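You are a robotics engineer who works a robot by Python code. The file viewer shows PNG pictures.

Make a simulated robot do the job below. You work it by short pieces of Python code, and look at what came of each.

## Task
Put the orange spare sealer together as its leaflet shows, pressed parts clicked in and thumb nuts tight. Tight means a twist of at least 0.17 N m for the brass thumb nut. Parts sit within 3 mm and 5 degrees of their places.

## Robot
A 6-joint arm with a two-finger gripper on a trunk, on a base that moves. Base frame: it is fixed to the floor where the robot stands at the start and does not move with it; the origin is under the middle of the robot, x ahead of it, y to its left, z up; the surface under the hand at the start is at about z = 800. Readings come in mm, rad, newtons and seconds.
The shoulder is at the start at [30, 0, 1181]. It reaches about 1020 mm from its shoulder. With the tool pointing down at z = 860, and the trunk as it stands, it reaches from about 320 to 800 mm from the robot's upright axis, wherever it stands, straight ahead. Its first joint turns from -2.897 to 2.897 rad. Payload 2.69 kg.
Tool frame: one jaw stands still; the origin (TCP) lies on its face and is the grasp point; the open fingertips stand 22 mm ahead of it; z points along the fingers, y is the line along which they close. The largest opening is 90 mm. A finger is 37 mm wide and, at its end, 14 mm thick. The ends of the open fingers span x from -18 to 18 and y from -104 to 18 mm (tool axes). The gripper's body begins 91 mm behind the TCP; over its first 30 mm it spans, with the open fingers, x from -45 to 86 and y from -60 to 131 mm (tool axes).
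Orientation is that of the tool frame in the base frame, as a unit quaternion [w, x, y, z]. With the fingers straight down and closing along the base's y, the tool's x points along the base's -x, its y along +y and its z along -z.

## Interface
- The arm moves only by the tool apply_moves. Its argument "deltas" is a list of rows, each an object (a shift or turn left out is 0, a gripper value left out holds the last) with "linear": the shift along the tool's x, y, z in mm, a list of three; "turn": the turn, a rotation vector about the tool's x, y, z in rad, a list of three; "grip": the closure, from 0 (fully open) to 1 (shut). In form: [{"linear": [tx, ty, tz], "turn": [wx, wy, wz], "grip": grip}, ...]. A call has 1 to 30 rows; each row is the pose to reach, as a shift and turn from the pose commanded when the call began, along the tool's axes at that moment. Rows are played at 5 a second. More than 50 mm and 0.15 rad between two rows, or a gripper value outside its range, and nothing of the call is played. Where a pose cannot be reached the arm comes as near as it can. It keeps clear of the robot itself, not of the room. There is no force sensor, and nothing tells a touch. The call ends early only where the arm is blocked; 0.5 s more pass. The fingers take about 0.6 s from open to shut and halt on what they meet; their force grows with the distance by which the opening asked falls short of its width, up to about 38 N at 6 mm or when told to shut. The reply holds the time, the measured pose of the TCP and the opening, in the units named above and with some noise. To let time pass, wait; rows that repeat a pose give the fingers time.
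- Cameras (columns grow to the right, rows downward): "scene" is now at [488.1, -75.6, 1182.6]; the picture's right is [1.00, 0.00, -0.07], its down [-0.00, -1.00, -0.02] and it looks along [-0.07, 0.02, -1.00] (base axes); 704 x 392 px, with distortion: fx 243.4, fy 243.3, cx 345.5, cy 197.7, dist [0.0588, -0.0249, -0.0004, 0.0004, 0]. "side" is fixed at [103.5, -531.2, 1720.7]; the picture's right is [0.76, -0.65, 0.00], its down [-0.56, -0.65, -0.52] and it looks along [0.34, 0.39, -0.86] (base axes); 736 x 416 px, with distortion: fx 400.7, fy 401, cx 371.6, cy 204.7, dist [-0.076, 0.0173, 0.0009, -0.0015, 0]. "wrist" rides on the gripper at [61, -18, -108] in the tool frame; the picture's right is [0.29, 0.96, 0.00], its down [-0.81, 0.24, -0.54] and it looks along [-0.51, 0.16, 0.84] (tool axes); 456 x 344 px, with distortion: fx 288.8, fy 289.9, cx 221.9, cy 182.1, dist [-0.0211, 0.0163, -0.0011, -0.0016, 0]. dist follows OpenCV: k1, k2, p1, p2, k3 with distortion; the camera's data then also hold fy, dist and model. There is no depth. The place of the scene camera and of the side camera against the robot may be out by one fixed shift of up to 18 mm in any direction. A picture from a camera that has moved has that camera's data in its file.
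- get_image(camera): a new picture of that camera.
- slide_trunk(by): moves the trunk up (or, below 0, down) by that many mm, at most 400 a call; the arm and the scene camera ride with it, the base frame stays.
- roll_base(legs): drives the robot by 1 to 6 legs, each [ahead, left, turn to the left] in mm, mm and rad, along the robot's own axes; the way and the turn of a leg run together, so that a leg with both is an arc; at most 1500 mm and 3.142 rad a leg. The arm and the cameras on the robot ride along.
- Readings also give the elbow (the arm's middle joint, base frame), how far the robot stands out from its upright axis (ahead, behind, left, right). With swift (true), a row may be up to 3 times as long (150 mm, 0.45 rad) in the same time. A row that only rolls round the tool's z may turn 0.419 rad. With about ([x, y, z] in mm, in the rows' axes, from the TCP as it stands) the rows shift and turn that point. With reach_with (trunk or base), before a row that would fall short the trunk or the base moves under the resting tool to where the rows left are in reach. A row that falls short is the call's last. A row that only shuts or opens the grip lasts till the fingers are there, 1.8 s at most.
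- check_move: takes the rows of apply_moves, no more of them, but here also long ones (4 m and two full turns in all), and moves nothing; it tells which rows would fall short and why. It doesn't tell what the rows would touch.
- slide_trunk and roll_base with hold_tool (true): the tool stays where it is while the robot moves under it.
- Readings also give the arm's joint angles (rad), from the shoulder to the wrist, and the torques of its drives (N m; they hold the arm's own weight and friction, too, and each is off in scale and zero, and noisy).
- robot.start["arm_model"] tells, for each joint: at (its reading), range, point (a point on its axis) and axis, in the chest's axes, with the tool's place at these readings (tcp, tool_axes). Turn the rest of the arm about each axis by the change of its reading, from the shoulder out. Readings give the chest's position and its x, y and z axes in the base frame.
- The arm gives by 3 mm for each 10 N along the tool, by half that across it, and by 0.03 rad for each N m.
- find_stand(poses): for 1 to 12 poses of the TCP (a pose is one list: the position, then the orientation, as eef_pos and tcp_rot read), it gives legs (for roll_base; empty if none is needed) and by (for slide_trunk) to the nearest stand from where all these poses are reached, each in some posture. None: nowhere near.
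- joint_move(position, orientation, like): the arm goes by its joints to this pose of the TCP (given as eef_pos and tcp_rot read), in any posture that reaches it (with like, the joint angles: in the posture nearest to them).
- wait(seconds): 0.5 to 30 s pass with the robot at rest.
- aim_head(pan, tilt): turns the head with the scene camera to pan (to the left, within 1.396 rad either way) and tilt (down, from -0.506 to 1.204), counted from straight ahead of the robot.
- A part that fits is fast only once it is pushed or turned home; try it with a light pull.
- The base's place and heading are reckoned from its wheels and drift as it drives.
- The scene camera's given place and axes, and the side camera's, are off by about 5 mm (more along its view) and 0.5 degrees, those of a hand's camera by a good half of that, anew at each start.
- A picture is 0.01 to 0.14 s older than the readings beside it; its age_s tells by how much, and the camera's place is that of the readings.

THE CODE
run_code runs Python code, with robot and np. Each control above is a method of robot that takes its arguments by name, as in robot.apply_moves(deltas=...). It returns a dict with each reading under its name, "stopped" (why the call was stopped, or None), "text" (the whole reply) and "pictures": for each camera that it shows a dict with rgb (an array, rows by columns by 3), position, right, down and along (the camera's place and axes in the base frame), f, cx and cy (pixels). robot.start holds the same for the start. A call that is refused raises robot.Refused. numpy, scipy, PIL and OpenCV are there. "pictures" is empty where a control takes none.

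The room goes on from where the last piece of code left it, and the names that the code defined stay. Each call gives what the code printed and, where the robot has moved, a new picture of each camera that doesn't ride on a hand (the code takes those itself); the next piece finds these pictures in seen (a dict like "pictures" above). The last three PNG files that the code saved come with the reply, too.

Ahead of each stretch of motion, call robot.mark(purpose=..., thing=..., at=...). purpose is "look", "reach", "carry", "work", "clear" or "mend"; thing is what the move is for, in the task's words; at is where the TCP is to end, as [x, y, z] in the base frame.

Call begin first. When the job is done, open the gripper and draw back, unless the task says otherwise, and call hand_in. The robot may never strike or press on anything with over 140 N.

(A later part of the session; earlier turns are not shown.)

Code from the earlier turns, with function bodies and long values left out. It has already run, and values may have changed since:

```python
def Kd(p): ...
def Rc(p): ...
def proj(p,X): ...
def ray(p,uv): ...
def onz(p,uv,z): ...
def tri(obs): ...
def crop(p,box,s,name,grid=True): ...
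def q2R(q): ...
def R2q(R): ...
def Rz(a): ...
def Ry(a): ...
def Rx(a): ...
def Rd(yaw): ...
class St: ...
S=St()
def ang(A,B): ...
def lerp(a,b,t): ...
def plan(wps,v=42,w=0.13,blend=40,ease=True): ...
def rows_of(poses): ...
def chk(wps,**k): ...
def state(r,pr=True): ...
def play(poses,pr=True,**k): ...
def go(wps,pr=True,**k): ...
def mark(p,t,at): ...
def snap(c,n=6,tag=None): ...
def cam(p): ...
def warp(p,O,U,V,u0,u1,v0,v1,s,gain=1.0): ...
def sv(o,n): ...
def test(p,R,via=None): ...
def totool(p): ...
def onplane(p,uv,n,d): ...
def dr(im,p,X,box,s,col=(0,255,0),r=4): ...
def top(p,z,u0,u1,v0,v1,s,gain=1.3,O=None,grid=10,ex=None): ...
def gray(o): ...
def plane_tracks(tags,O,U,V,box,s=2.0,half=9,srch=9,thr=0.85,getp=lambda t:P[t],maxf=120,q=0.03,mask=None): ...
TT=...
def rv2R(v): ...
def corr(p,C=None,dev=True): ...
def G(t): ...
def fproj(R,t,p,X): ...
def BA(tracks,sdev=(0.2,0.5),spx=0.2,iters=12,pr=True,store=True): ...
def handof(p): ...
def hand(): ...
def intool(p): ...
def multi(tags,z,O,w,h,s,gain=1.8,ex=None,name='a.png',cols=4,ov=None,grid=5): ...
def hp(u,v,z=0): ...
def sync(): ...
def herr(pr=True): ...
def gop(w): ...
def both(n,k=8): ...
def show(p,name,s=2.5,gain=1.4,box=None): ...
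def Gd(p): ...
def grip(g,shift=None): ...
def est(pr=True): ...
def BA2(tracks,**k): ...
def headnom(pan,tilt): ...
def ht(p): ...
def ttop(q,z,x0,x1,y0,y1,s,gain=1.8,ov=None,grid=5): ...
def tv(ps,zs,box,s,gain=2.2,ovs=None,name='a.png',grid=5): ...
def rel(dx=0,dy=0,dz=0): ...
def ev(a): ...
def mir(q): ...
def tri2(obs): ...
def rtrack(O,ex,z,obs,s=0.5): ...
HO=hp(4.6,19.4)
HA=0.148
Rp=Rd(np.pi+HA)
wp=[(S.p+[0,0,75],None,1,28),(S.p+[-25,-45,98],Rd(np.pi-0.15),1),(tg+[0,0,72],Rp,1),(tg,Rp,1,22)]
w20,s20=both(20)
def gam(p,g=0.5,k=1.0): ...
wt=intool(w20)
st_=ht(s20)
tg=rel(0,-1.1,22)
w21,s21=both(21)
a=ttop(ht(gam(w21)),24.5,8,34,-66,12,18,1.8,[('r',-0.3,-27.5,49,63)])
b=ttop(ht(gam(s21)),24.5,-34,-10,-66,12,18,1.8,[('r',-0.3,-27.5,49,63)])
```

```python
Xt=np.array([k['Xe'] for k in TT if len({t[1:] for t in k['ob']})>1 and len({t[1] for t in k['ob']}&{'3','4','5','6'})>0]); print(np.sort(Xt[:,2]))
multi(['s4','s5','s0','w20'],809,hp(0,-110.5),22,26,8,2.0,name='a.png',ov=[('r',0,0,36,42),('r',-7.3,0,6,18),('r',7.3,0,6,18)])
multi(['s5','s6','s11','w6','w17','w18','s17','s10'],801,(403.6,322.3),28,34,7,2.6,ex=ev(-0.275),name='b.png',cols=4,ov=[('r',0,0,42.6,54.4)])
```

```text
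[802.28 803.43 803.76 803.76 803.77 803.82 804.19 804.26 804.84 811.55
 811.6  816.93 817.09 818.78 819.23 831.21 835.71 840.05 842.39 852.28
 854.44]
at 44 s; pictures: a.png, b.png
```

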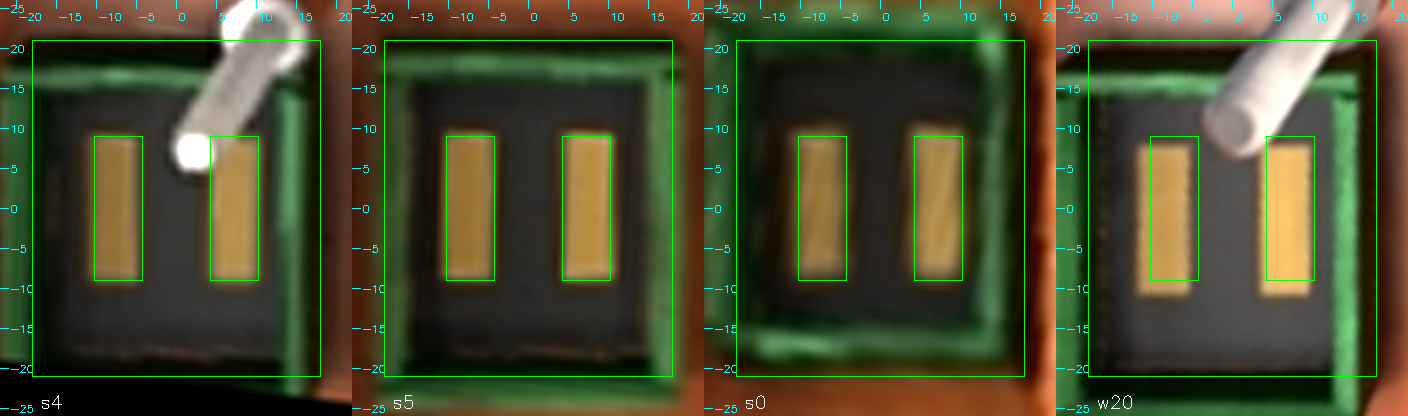

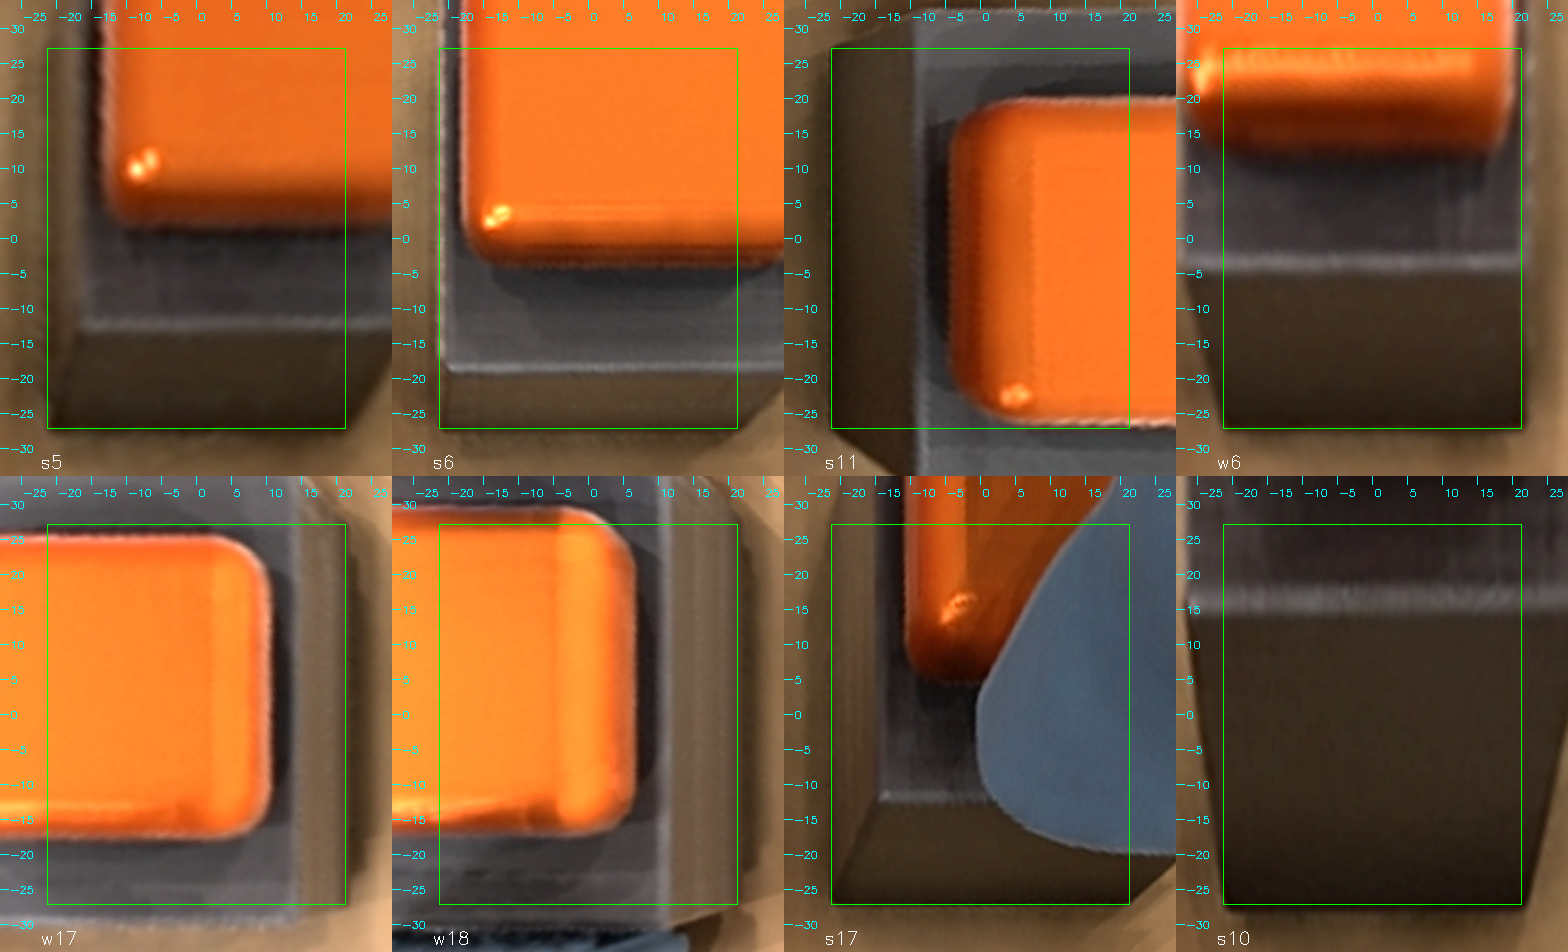

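```python
mark('work','transformer',S.p)
p=S.p.copy()
play([(p+[0,0,-2.5],S.R,1),(p+[0,0,-5],S.R,1),(p+[0,0,-5],S.R,1),(p+[0,0,1],S.R,1),(p+[0,0,7],S.R,1),(np.r_[p[:2],846.5],S.R,1)])
est()
w22,s22=both(22)
a=ttop(ht(gam(w22)),24.5,8,34,-66,12,18,1.8,[('r',-0.3,-27.5,49,63)]); b=ttop(ht(gam(s22)),24.5,-34,-10,-66,12,18,1.8,[('r',-0.3,-27.5,49,63)])
sv(np.vstack([a,b]),'a.png')
```

```text
t 45.2 pos [302.7 148.4 846.8] err [-1.12 -0.4   0.3 ] rerr [-0.004, 0.002, 0.0] open 55.8 stop None 
  q [-0.531, 0.773, 0.0, 2.152, -0.012, 0.218, -2.745] tq [-1.89, -26.74, 0.2, -3.89, 0.27, -0.44, 0.06]
hand [303.01 148.44 847.01] - cmd [-0.8  -0.36  0.51] cam-eef [0.9  0.12 0.6 ] rot mrad [-3.71  3.38 -0.05]
at 45 s; pictures: scene, side, a.png
```

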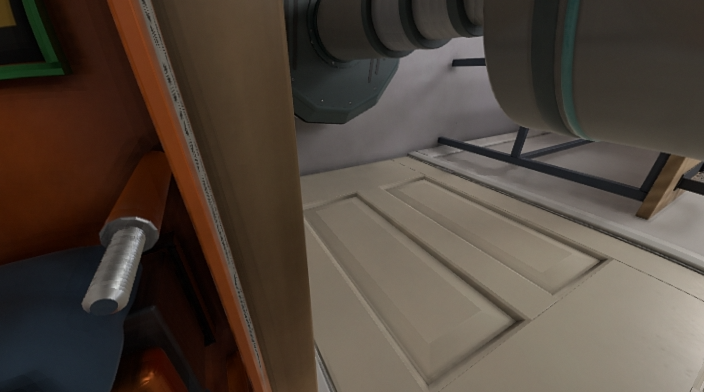

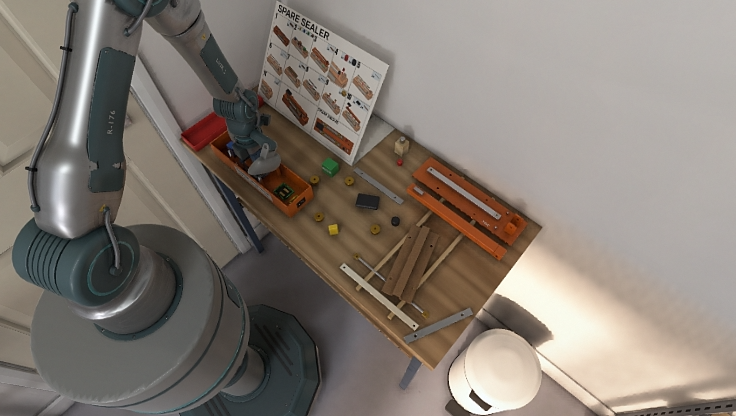

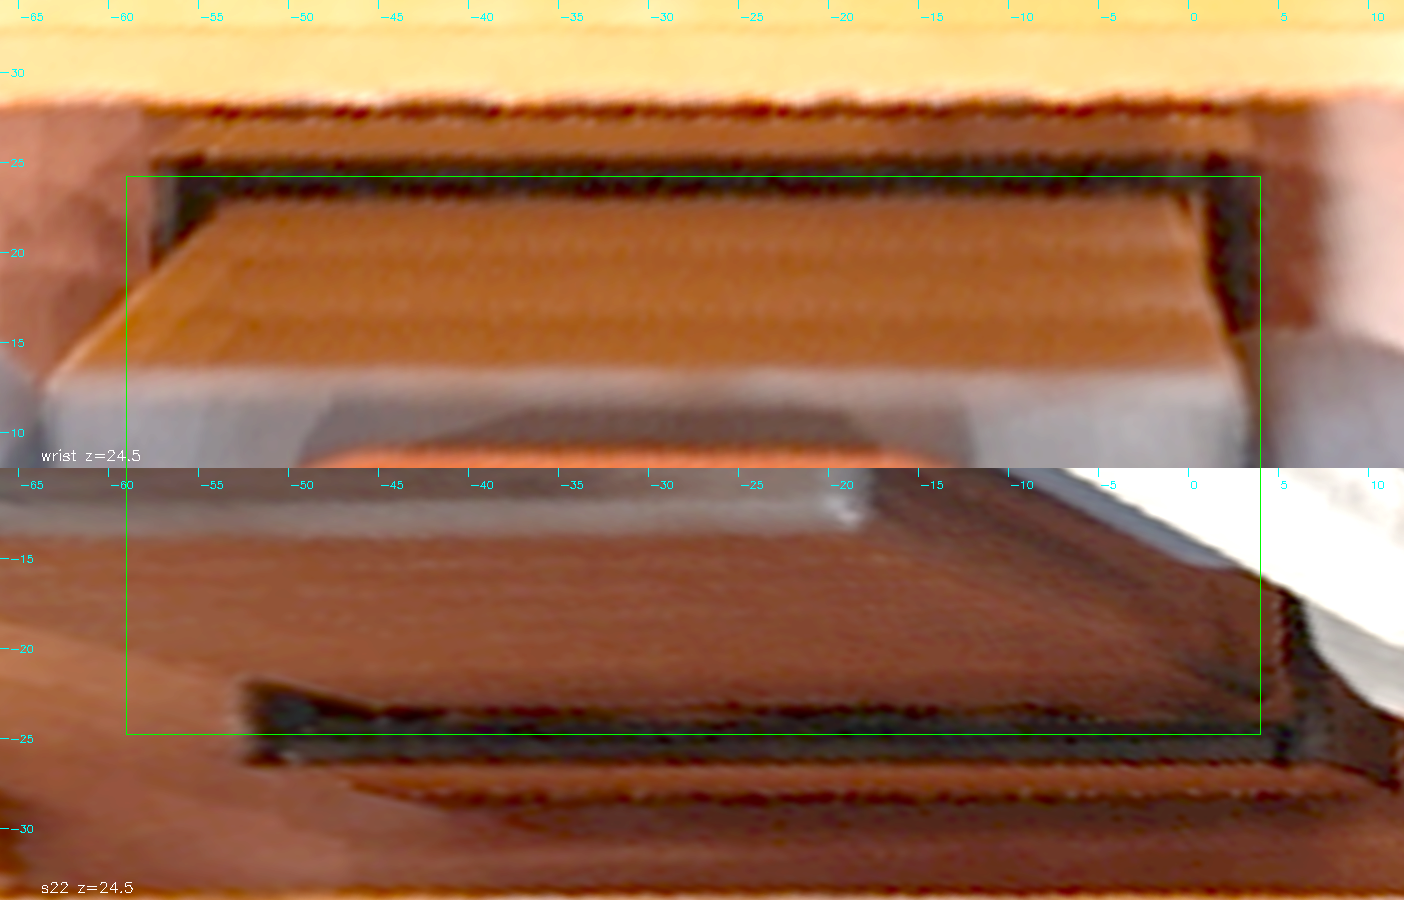

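```python
p=S.p.copy()
mark('work','transformer',np.r_[p[:2],844])
go([(np.r_[p[:2],857],None,1,6)],pr=False)
go([(np.r_[p[:2],843.5],None,1,4)])
est()
```

```text
t 47.3 pos [303.  148.2 843.1] err [-0.82 -0.6  -0.4 ] rerr [-0.004, 0.004, 0.0] open 55.8 stop None 
  q [-0.529, 0.782, 0.0, 2.15, -0.005, 0.211, -2.754] tq [-0.92, -26.52, 0.62, -3.98, 0.13, -0.29, 0.01]
hand [303.43 148.18 843.2 ] - cmd [-0.39 -0.63 -0.3 ] cam-eef [ 1.22 -0.07  0.29] rot mrad [-2.67  3.69 -1.69]
at 47 s; pictures: scene, side
```

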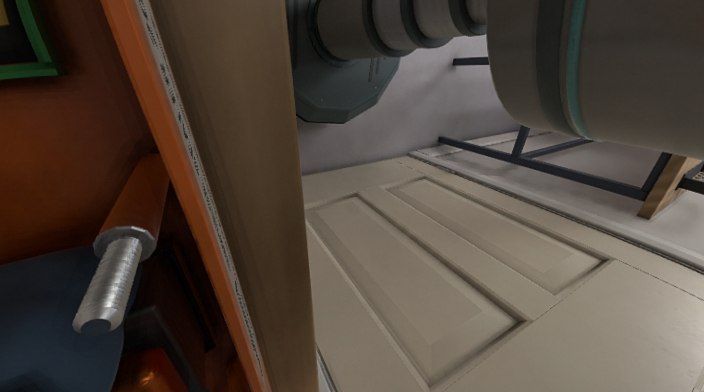

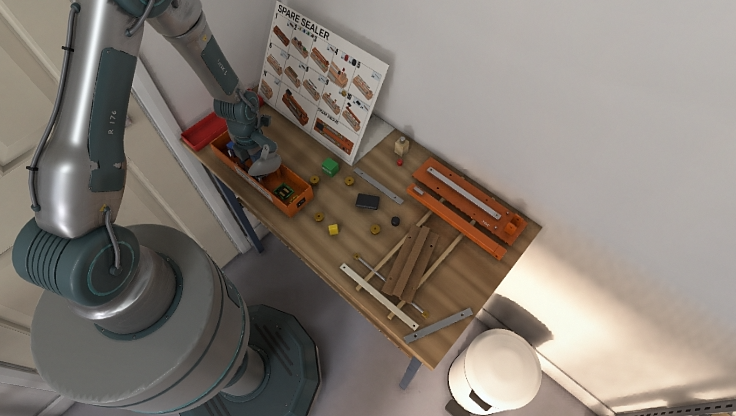

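```python
p=S.p.copy()
mark('work','transformer',np.r_[p[:2],843])
go([(np.r_[p[:2],826],None,1,5)])
est()
w23,s23=both(23)
a=ttop(ht(gam(w23)),24.5,8,34,-66,12,18,1.8,[('r',-0.3,-27.5,49,63)]); b=ttop(ht(gam(s23)),24.5,-34,-10,-66,12,18,1.8,[('r',-0.3,-27.5,49,63)])
sv(np.vstack([a,b]),'a.png')
```

```text
t 48.5 pos [302.7 147.3 841.9] err [-1.12 -1.5  15.9 ] rerr [0.016, 0.003, 0.0] open 55.8 stop None 
  q [-0.518, 0.792, 0.0, 2.145, 0.084, 0.199, -2.852] tq [-3.64, -9.11, 0.13, -2.46, 0.17, -1.52, 0.3]
hand [303.5  147.73 841.87] - cmd [-0.31 -1.07 15.87] cam-eef [ 2.3   1.23 -0.1 ] rot mrad [18.81  1.63  0.46]
at 49 s; pictures: scene, side, a.png
```

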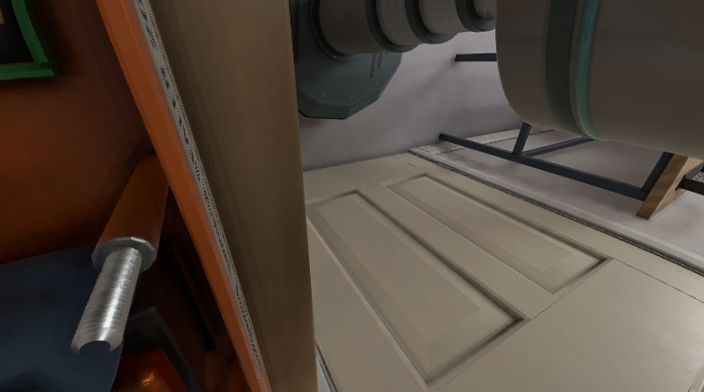

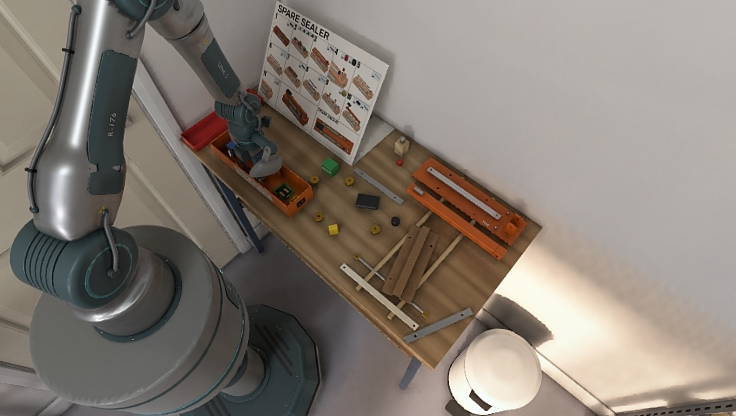

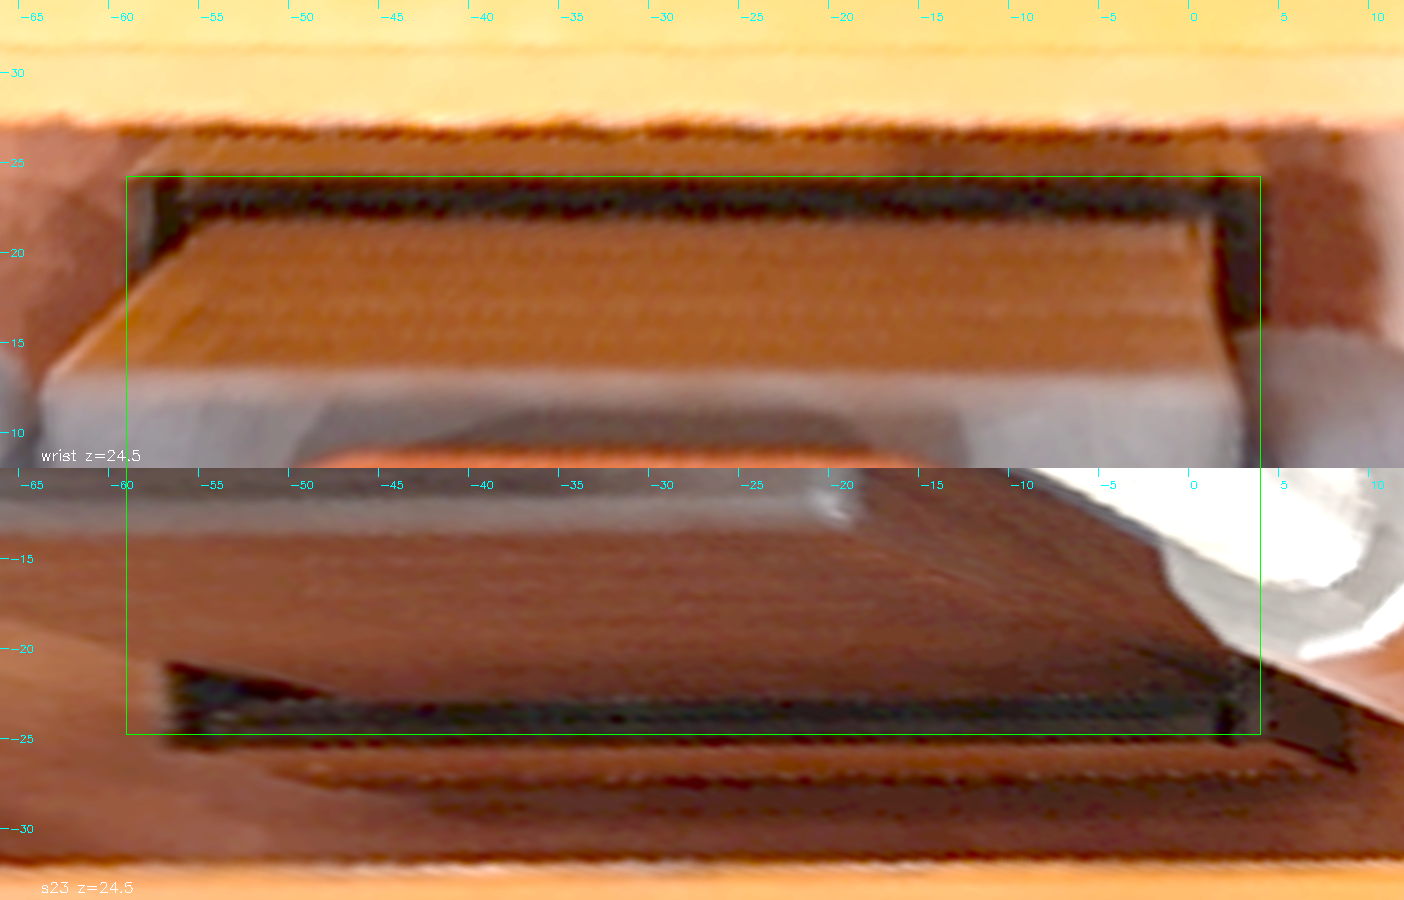

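```python
p=S.p.copy()
mark('work','transformer',np.r_[p[:2],845.5])
go([(np.r_[p[:2],845.5],None,1,7)])
est()
w24,s24=both(24)
a=ttop(ht(gam(w24)),24.5,8,34,-66,12,18,1.8,[('r',-0.3,-27.5,49,63)]); b=ttop(ht(gam(s24)),24.5,-34,-10,-66,12,18,1.8,[('r',-0.3,-27.5,49,63)])
sv(np.vstack([a,b]),'a.png')
```

```text
t 49.7 pos [303.4 148.3 845.6] err [-0.42 -0.5   0.1 ] rerr [-0.0, 0.002, 0.004] open 55.8 stop None 
  q [-0.527, 0.777, 0.0, 2.154, 0.007, 0.208, -2.77] tq [-1.19, -26.23, 0.3, -4.75, 0.1, -0.11, 0.16]
hand [303.74 148.04 845.64] - cmd [-0.08 -0.76  0.14] cam-eef [ 0.96 -0.73  0.12] rot mrad [1.79 1.17 0.83]
at 50 s; pictures: scene, side, a.png
```

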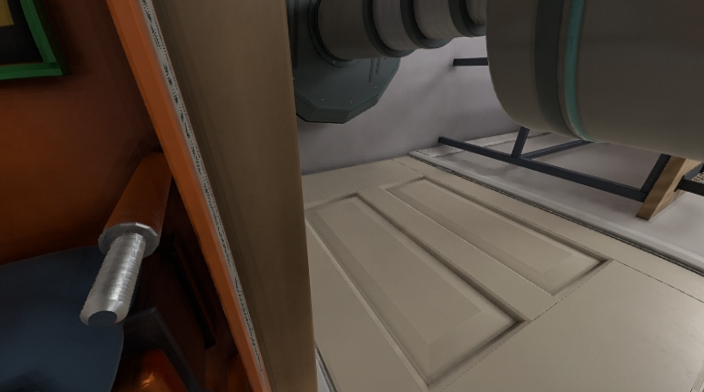

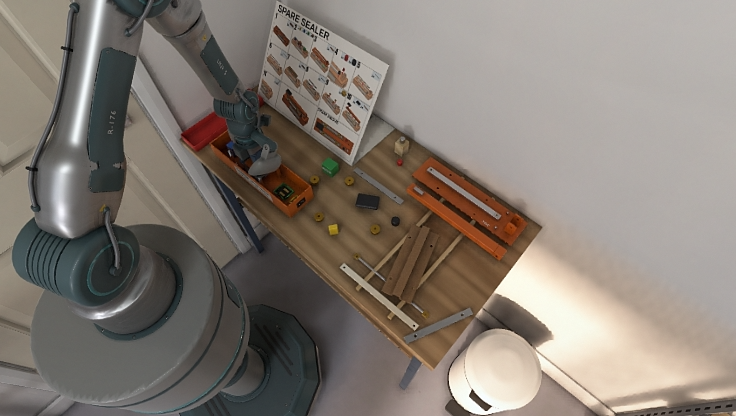

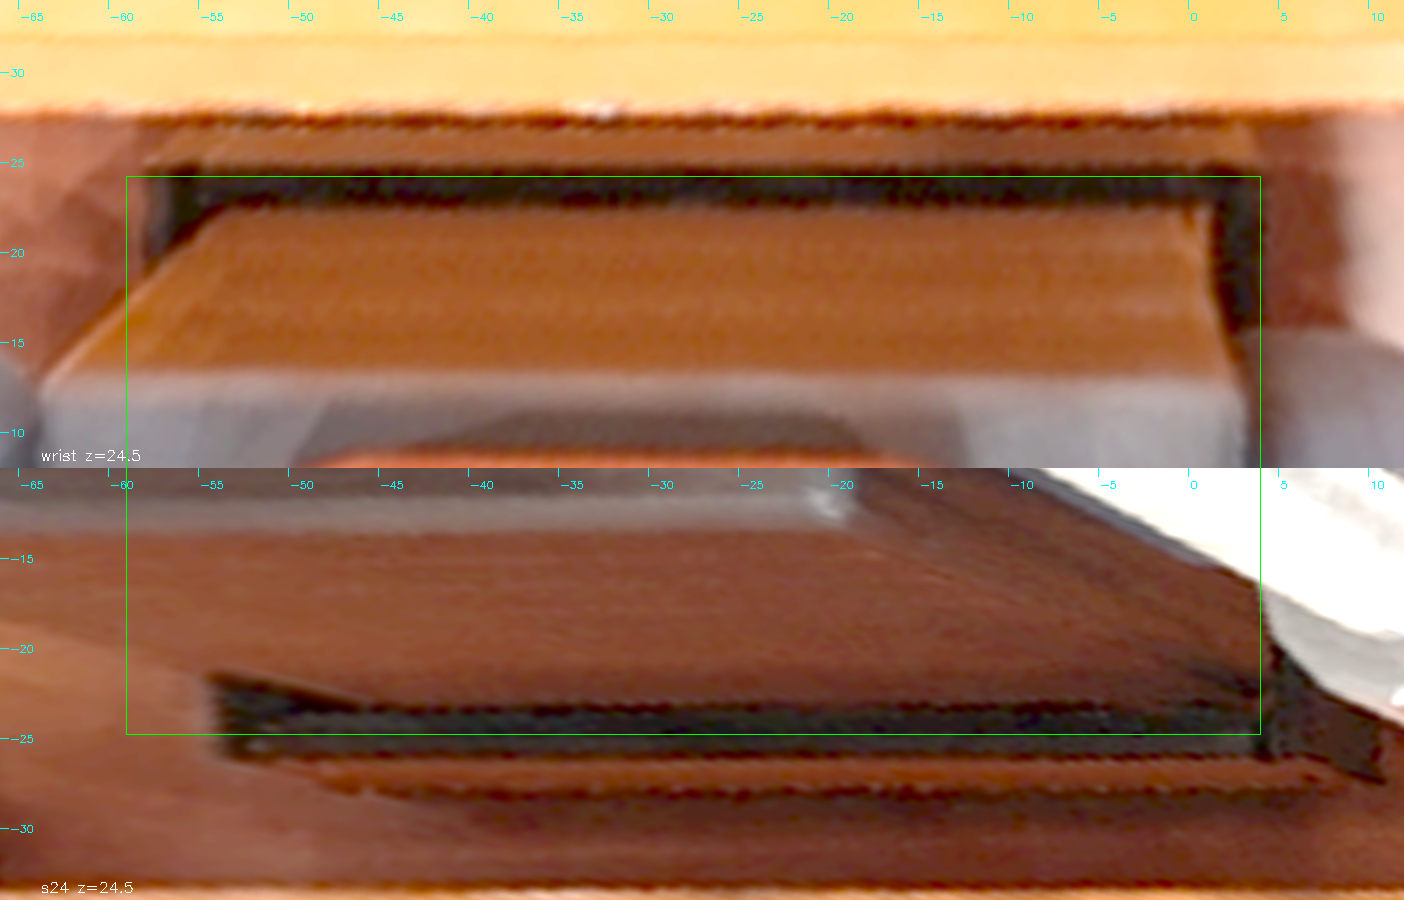

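```python
p=S.p.copy(); y=S.R[:,1]
mark('carry','transformer',np.r_[p[:2],842.2])
play([(np.r_[p[:2],842.2],S.R,1),(np.r_[p[:2],842.2],S.R,1)],False)
mark('clear','transformer',np.r_[p[:2],915])
play([(S.p,S.R,gop(61)),(S.p+y*0.6,S.R,gop(61))],False)
Rg=Rd(np.pi-0.47); c=np.array([346.4,-112.4,833.5]); tg=c+Rg[:,1]*8.5
wp=[(S.p+y*0.8+[0,0,8],None,gop(61),10),(S.p+y*0.8+[0,0,72],None,gop(61),30),(np.array([338,-30,925]),Rd(np.pi-0.3),gop(30)),(tg+[0,0,65],Rg,gop(24)),(tg+[0,0,36],Rg,gop(24))]
chk(wp)
go(wp[:2],pr=False) if False else None
mark('reach','yellow fuse',tg)
go(wp,blend=14)
est()
w25,s25=both(25); show(w25,'a.png',2.5,1.4)
tv([w25,s25],[39,68],(-20,20,-28,12),10,1.5,ovs=[[('r',0,-8.5,22,14)]]*2,name='c.png')
```

```text
every row is in reach
t 54.5 pos [ 341.9 -118.2  867.1] err [-0.65  1.78 -2.4 ] rerr [0.003, -0.003, -0.002] open 23.4 stop None 
  q [0.122, 0.705, 0.0, 2.222, 0.028, 0.209, -2.819] tq [-0.89, -22.26, 0.26, -2.45, -0.12, 0.01, 0.04]
hand [ 342.15 -118.52  867.24] - cmd [-0.41  1.46 -2.26] cam-eef [ 0.7  -0.92  0.4 ] rot mrad [ 5.36 -2.57 -0.6 ]
at 54 s; pictures: scene, side, a.png, c.png
```

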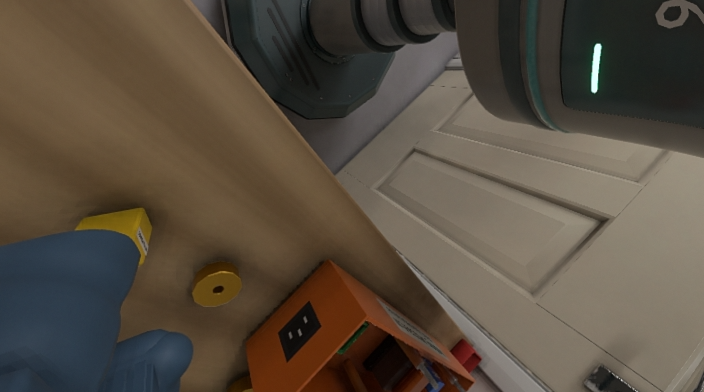

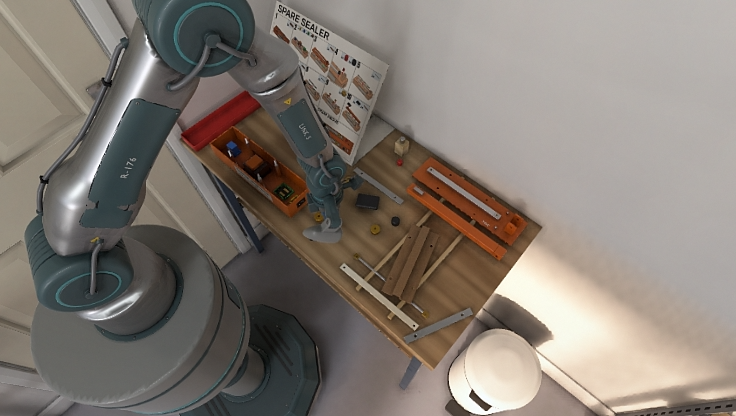

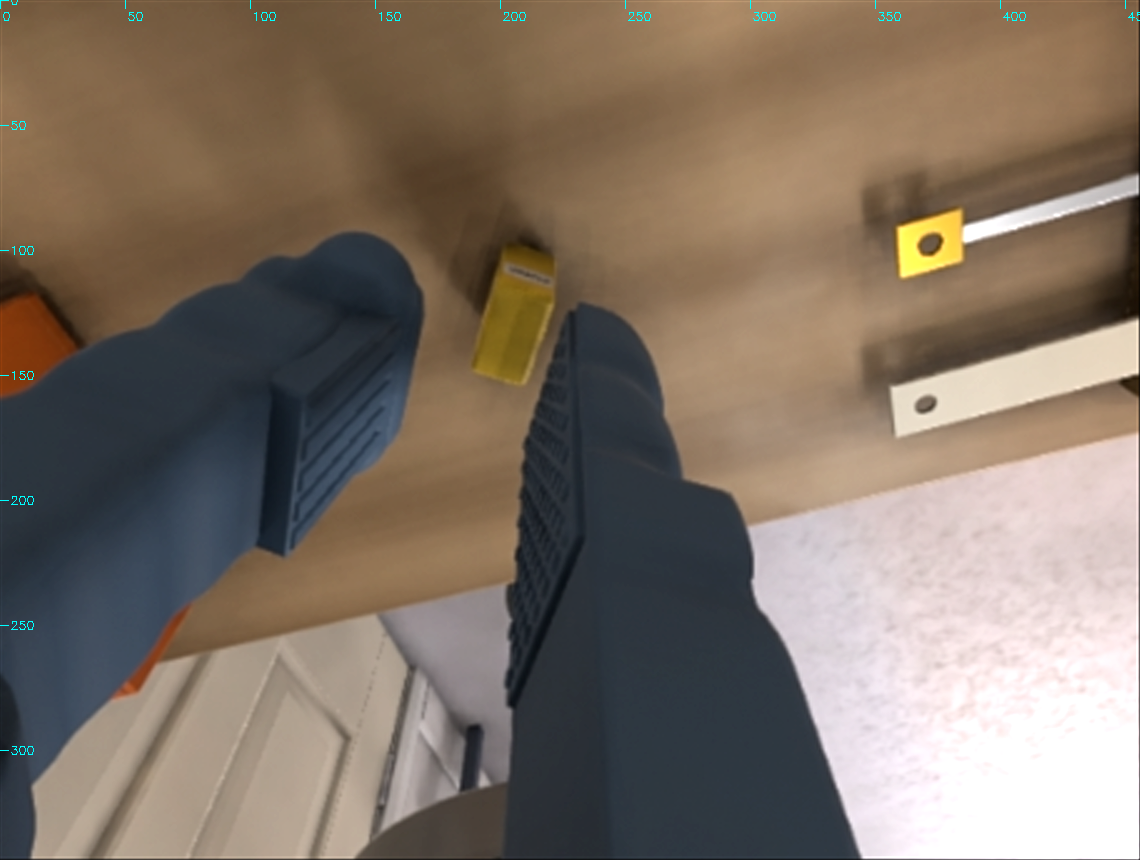

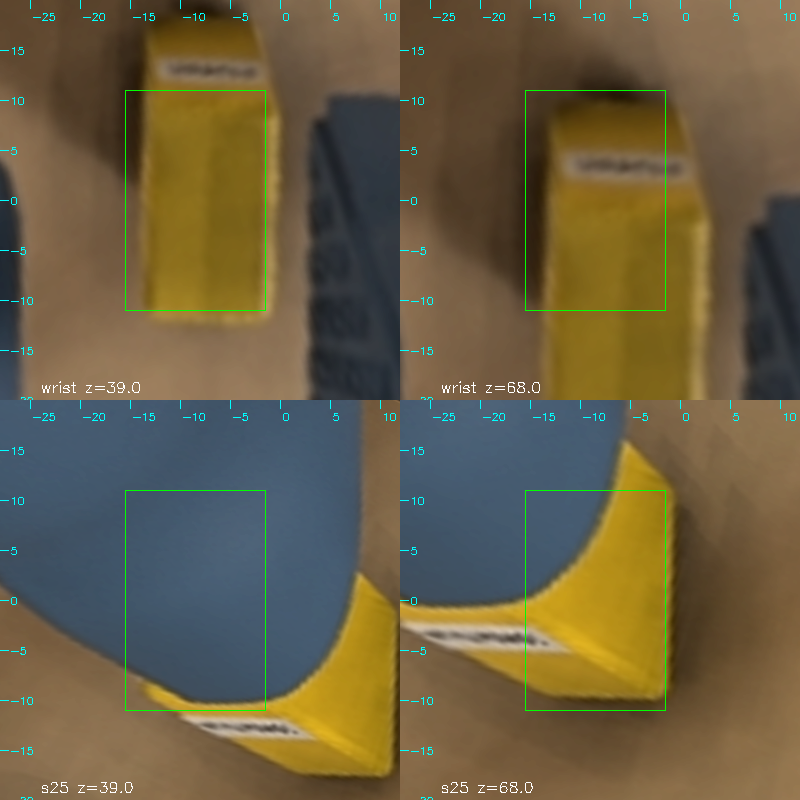

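```python
Rg=S.R@Rz(0.02); tg=rel(-0.8,1.3,35.8)
mark('reach','yellow fuse',tg)
go([(rel(-0.8,1.3,10),Rg,gop(21),12),(tg,Rg,gop(21),13)],blend=4)
m,R=est()
w26,s26=both(26)
tv([w26,s26],[4,31.5],(-20,20,-28,12),10,1.5,ovs=[[('r',0,-8.5,22,14)]]*2,name='c.png')
```

```text
t 55.5 pos [ 341.2 -121.7  832.6] err [-0.05 -0.92 -1.1 ] rerr [0.006, 0.0, 0.001] open 21.0 stop None 
  q [0.127, 0.796, 0.0, 2.199, 0.042, 0.145, -2.82] tq [-1.61, -23.04, -0.35, -2.52, -0.07, 0.0, 0.01]
hand [ 341.18 -121.73  832.73] - cmd [-0.06 -0.96 -0.97] cam-eef [-0.05 -0.1   0.39] rot mrad [6.62 1.61 2.  ]
at 56 s; pictures: scene, side, c.png
```

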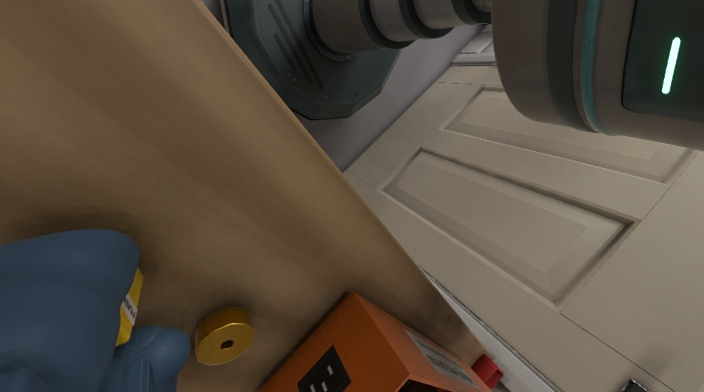

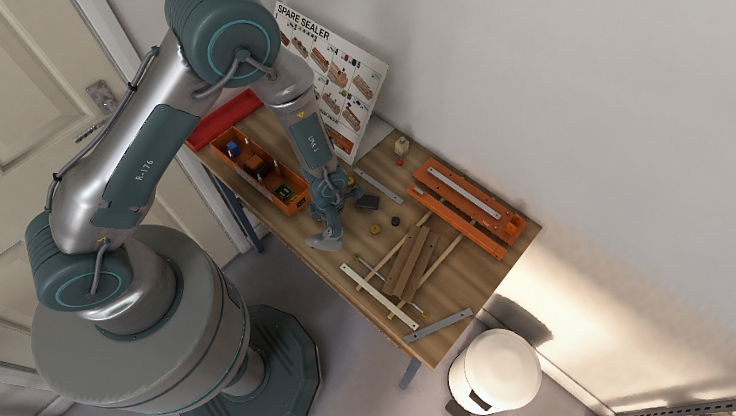

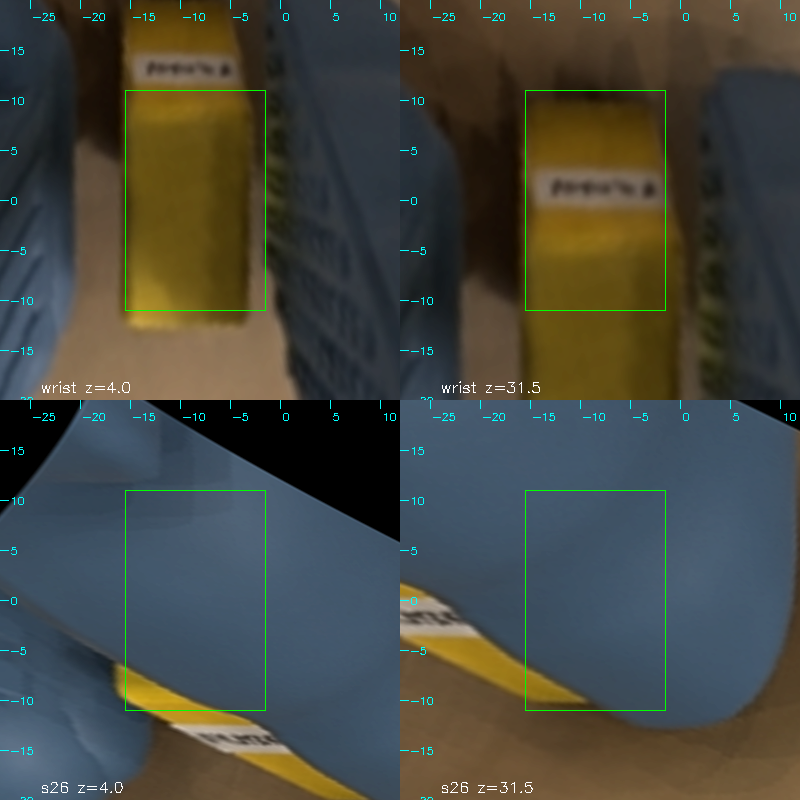

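```python
mark('reach','yellow fuse',rel(0,-2,0))
grip(1.0,-S.R[:,1]*2.0)
assert 10<S.op<15
w27,s27=both(27)
tv([w27],[4,31.5],(-20,20,-28,12),10,1.5,ovs=[[('r',-0.5,-7,22,14)]]*2,name='c.png')
multi(['s5','s0','w20'],817.5,hp(0,-155.5),20,28,10,2.0,name='a.png',ov=[('r',0,0,28.5,20.5)])
Rp=Rd(np.pi+HA); tg=hp(0,-155.5,860)+Rp[:,1]*7
chk([(S.p+[0,0,75],None,1),(tg+[0,0,50],Rp,1),(tg-[0,0,15],Rp,1)])
print(robot.find_stand(poses=[list(map(float,tg))+R2q(Rp)])['text'])
```

```text
t 56.2 pos [ 341.7 -118.9  831.9] err [-0.49  0.11 -1.8 ] rerr [0.006, 0.0, 0.001] open 12.0 stop None 
  q [0.124, 0.796, 0.0, 2.197, 0.04, 0.147, -2.815] tq [-1.26, -23.3, 0.22, -3.77, -0.03, 0.05, 0.05]
every row is in reach
legs: []
by: 0.0
at 56 s; pictures: scene, side, c.png, a.png
```

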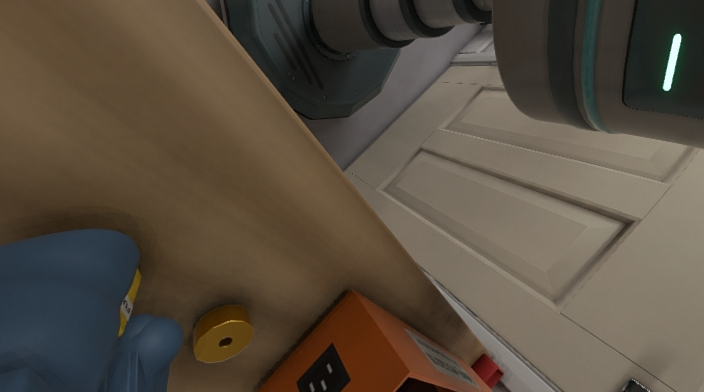

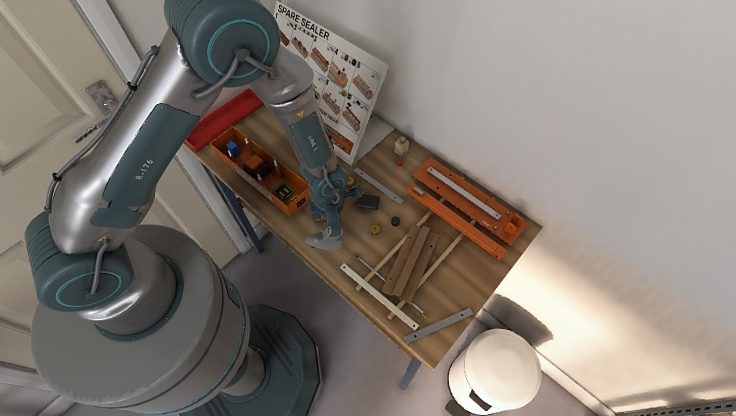

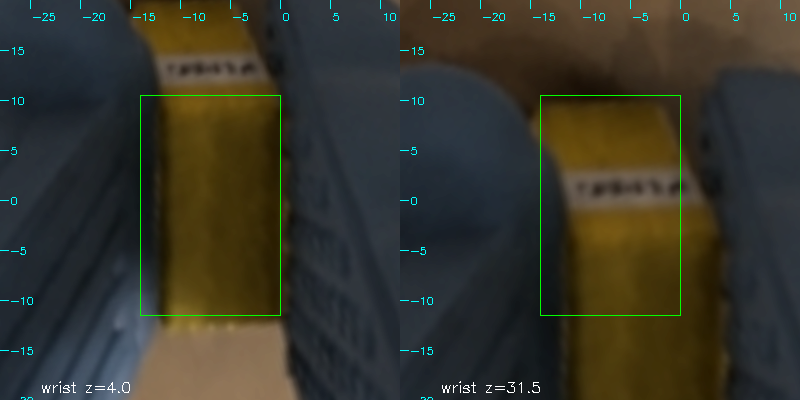

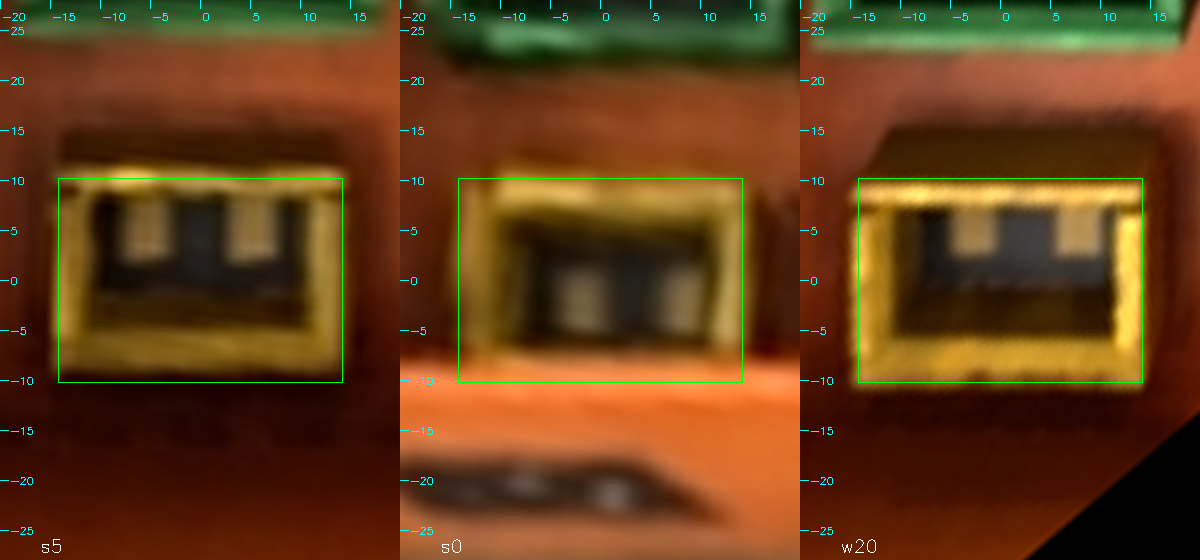

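```python
Rp=Rd(np.pi+HA); tg=hp(0,-155.3,860)+Rp[:,1]*7
mark('carry','yellow fuse',tg)
go([(S.p+[0,0,70],None,1,32),(tg+[0,-20,58],Rd(np.pi-0.08),1)],blend=30)
m0,R0_=est()
r=robot.roll_base(legs=[[0,-100,0]],hold_tool=True); state(r); print(r['text'])
est()
```

```text
t 57.9 pos [325.   -5.6 917.1] err [ 1.44  0.05 -0.9 ] rerr [0.0, 0.0, -0.0] open 12.0 stop None 
  q [-0.161, 0.562, 0.0, 2.285, 0.007, 0.293, -2.904] tq [-0.82, -19.15, 0.16, -3.98, -0.1, -0.03, 0.03]
hand [324.63  -5.07 917.32] - cmd [ 1.07  0.59 -0.68] cam-eef [-1.06  1.52  0.62] rot mrad [ 2.1   0.69 -1.06]
t 60.7 pos [324.4  -5.6 916.4] err [ 0.84  0.05 -1.6 ] rerr [0.0, 0.0, -0.002] open 12.0 stop None 
  q [-0.396, 0.595, 0.0, 2.201, 0.005, 0.342, -2.667] tq [-0.56, -20.85, 0.11, -4.29, 0.02, 0.02, 0.02]
time_s: 60.7
eef_pos: [324.4, -5.6, 916.4]
tcp_rot: [0.0, 0.999, -0.041, 0.0]
opening: 12.0
joint angles: [-0.396, 0.595, 0.0, 2.201, 0.005, 0.342, -2.667]
joint torques: [-0.56, -20.85, 0.11, -4.29, 0.02, 0.02, 0.02]
elbow: [171.4, -70.6, 1495.2]
trunk travel left (down, up): [-250.0, 290.0]
robot x, y, heading: [-100.4, -169.6, 0.001]
stands out: [512.0, 270.0, 270.0, 270.0]
chest position: [-96.7, -170.7, 1179.7]
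chest axes: [[1.0, 0.0014, -0.0027], [-0.0014, 1.0, -0.001], [0.0027, 0.001, 1.0]]
head pan, tilt: [-0.499, 0.497]
hand [324.34  -5.51 916.42] - cmd [ 0.77  0.14 -1.58] cam-eef [-0.18  0.26  0.05] rot mrad [ 2.02 -0.3  -3.42]
at 61 s; pictures: scene, side
```

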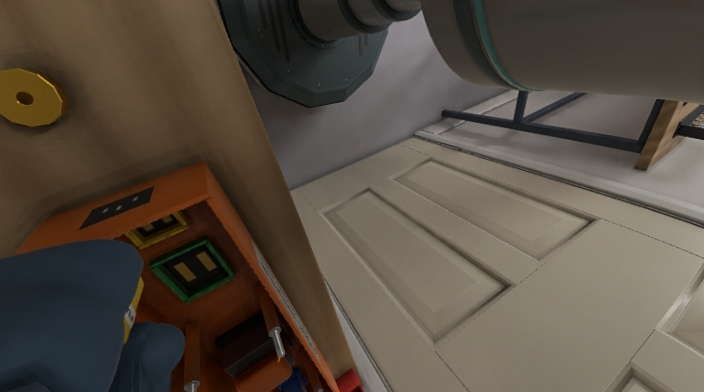

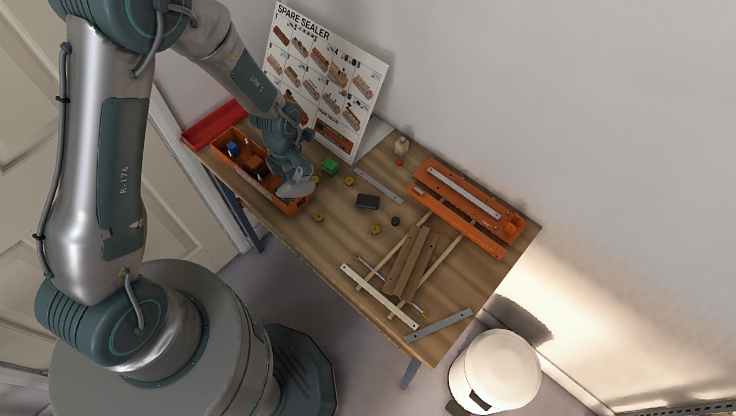

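```python
S.p=np.array([324.35,-5.55,916.6]); 
Rp=Rd(np.pi+HA); tg=hp(0,-155.3,886)+Rp[:,1]*7+Rp[:,0]*0.8
mark('carry','yellow fuse',tg)
go([(tg+[0,0,12],Rp,1),(tg,Rp,1,15)],blend=8)
m,R=est()
w28,s28=both(28); show(w28,'a.png',2.5,1.8)
z=m[2]
tv([w28,s28],[z-861,z-817.5,z-811.5],(-22,22,-50,25),6.5,2.4,ovs=[[('r',-0.8,-7,22,14)],[('r',-0.8,-7,28.5,20.5)],[('r',-0.8,-7,22,14)]],name='c.png')
```

```text
t 62.5 pos [322.6  11.9 886.7] err [-1.75 -2.56  0.7 ] rerr [0.006, -0.004, -0.006] open 12.0 stop None 
  q [-0.435, 0.675, 0.0, 2.176, 0.014, 0.284, -2.862] tq [-1.02, -22.15, 0.77, -3.91, -0.19, 0.05, 0.08]
hand [323.14  12.12 886.34] - cmd [-1.22 -2.34  0.34] cam-eef [ 1.53  0.64 -1.02] rot mrad [ 5.57 -2.91 -5.51]
at 63 s; pictures: scene, side, a.png, c.png
```

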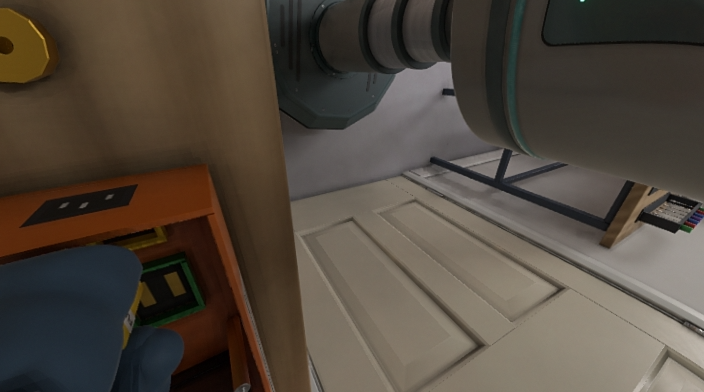

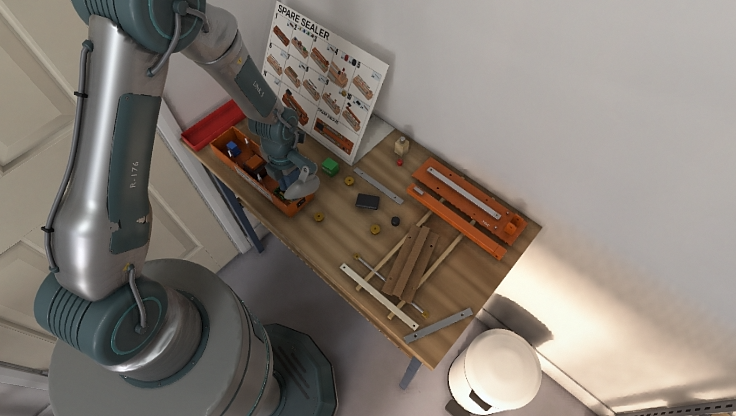

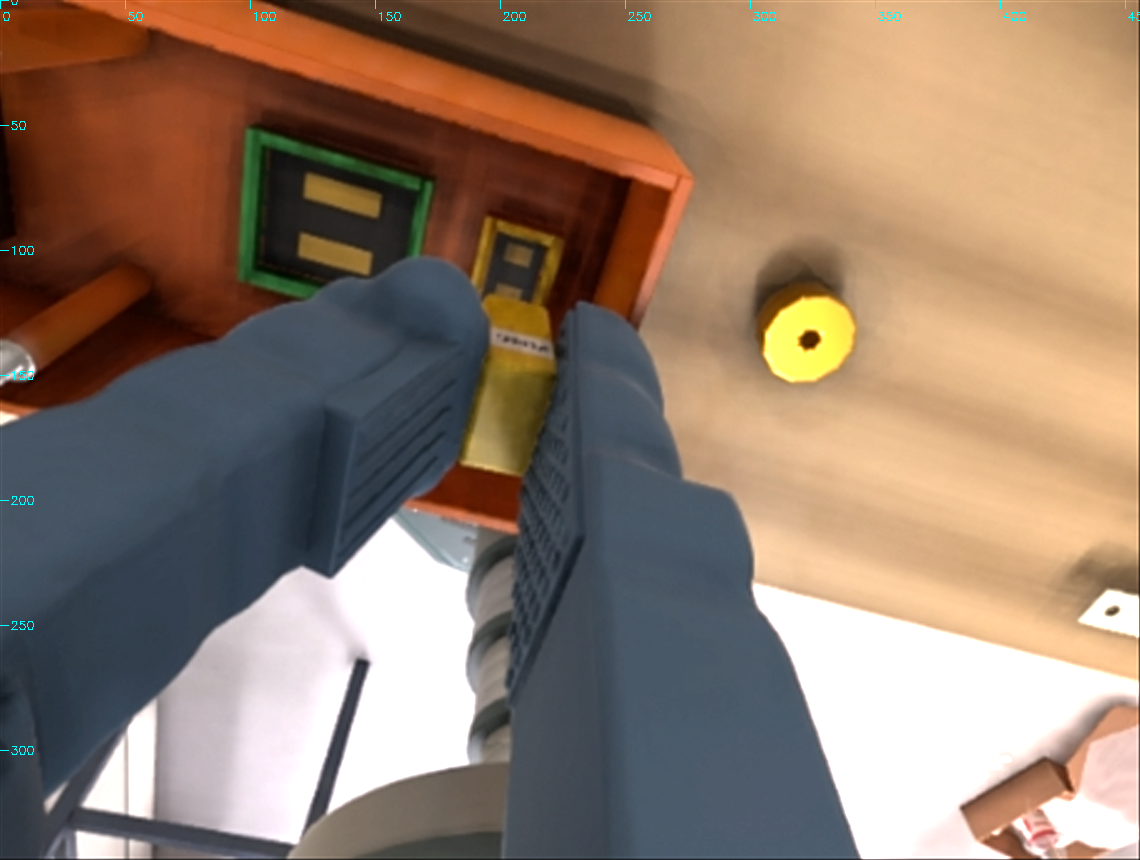

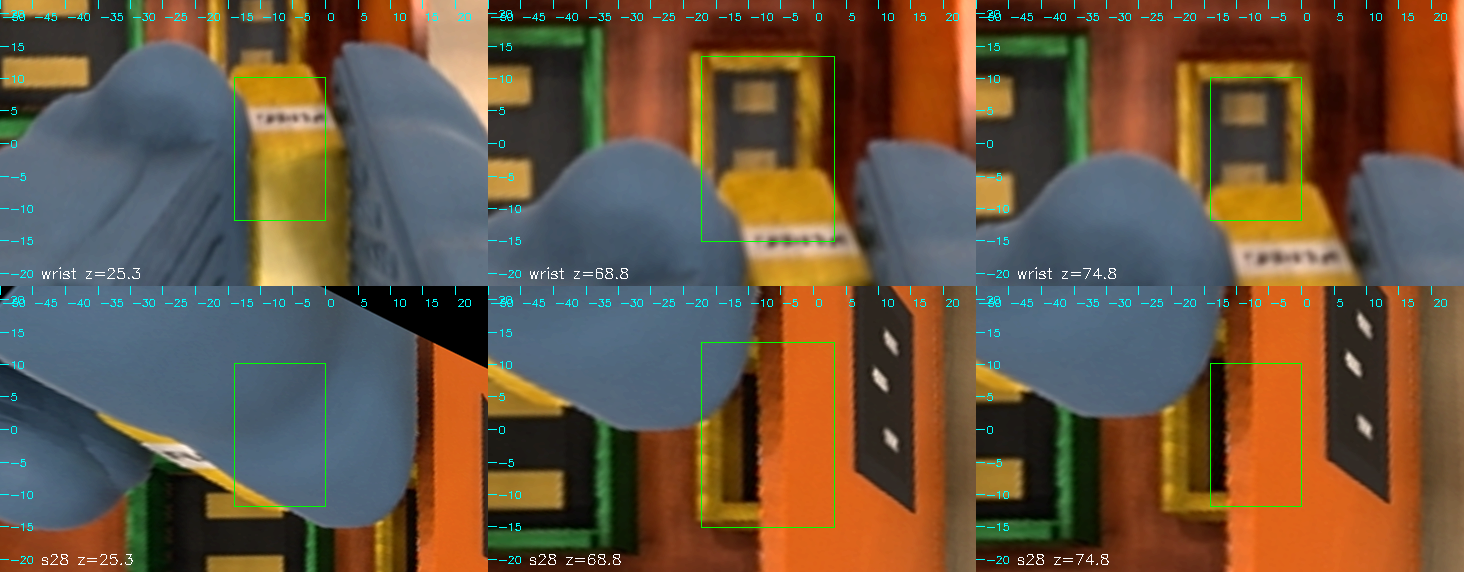

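```python
tg=rel(1.0,-2.0,34)
mark('carry','yellow fuse',tg)
go([(rel(1.0,-2.0,3),None,1,6),(tg,None,1,12)],blend=2)
m,R=est()
w29,s29=both(29)
z=m[2]
tv([gam(w29,0.7),gam(s29,0.7)],[31.5,z-817.5],(-20,20,-28,12),12,1.8,ovs=[[('r',-1,-6.8,22,13.6)],[('r',-1,-6.8,28.5,20)]],name='c.png')
```

```text
t 64.0 pos [324.2  15.7 853. ] err [-0.85 -0.89  1.  ] rerr [0.0, -0.002, -0.004] open 12.0 stop None 
  q [-0.442, 0.759, 0.0, 2.149, 0.0, 0.229, -2.841] tq [3.89, -20.16, 0.31, -2.49, -0.59, 0.4, -0.11]
hand [323.86  16.17 853.3 ] - cmd [-1.19 -0.42  1.3 ] cam-eef [-0.98  1.34  0.86] rot mrad [-0.14 -2.45 -4.05]
at 64 s; pictures: scene, side, c.png
```

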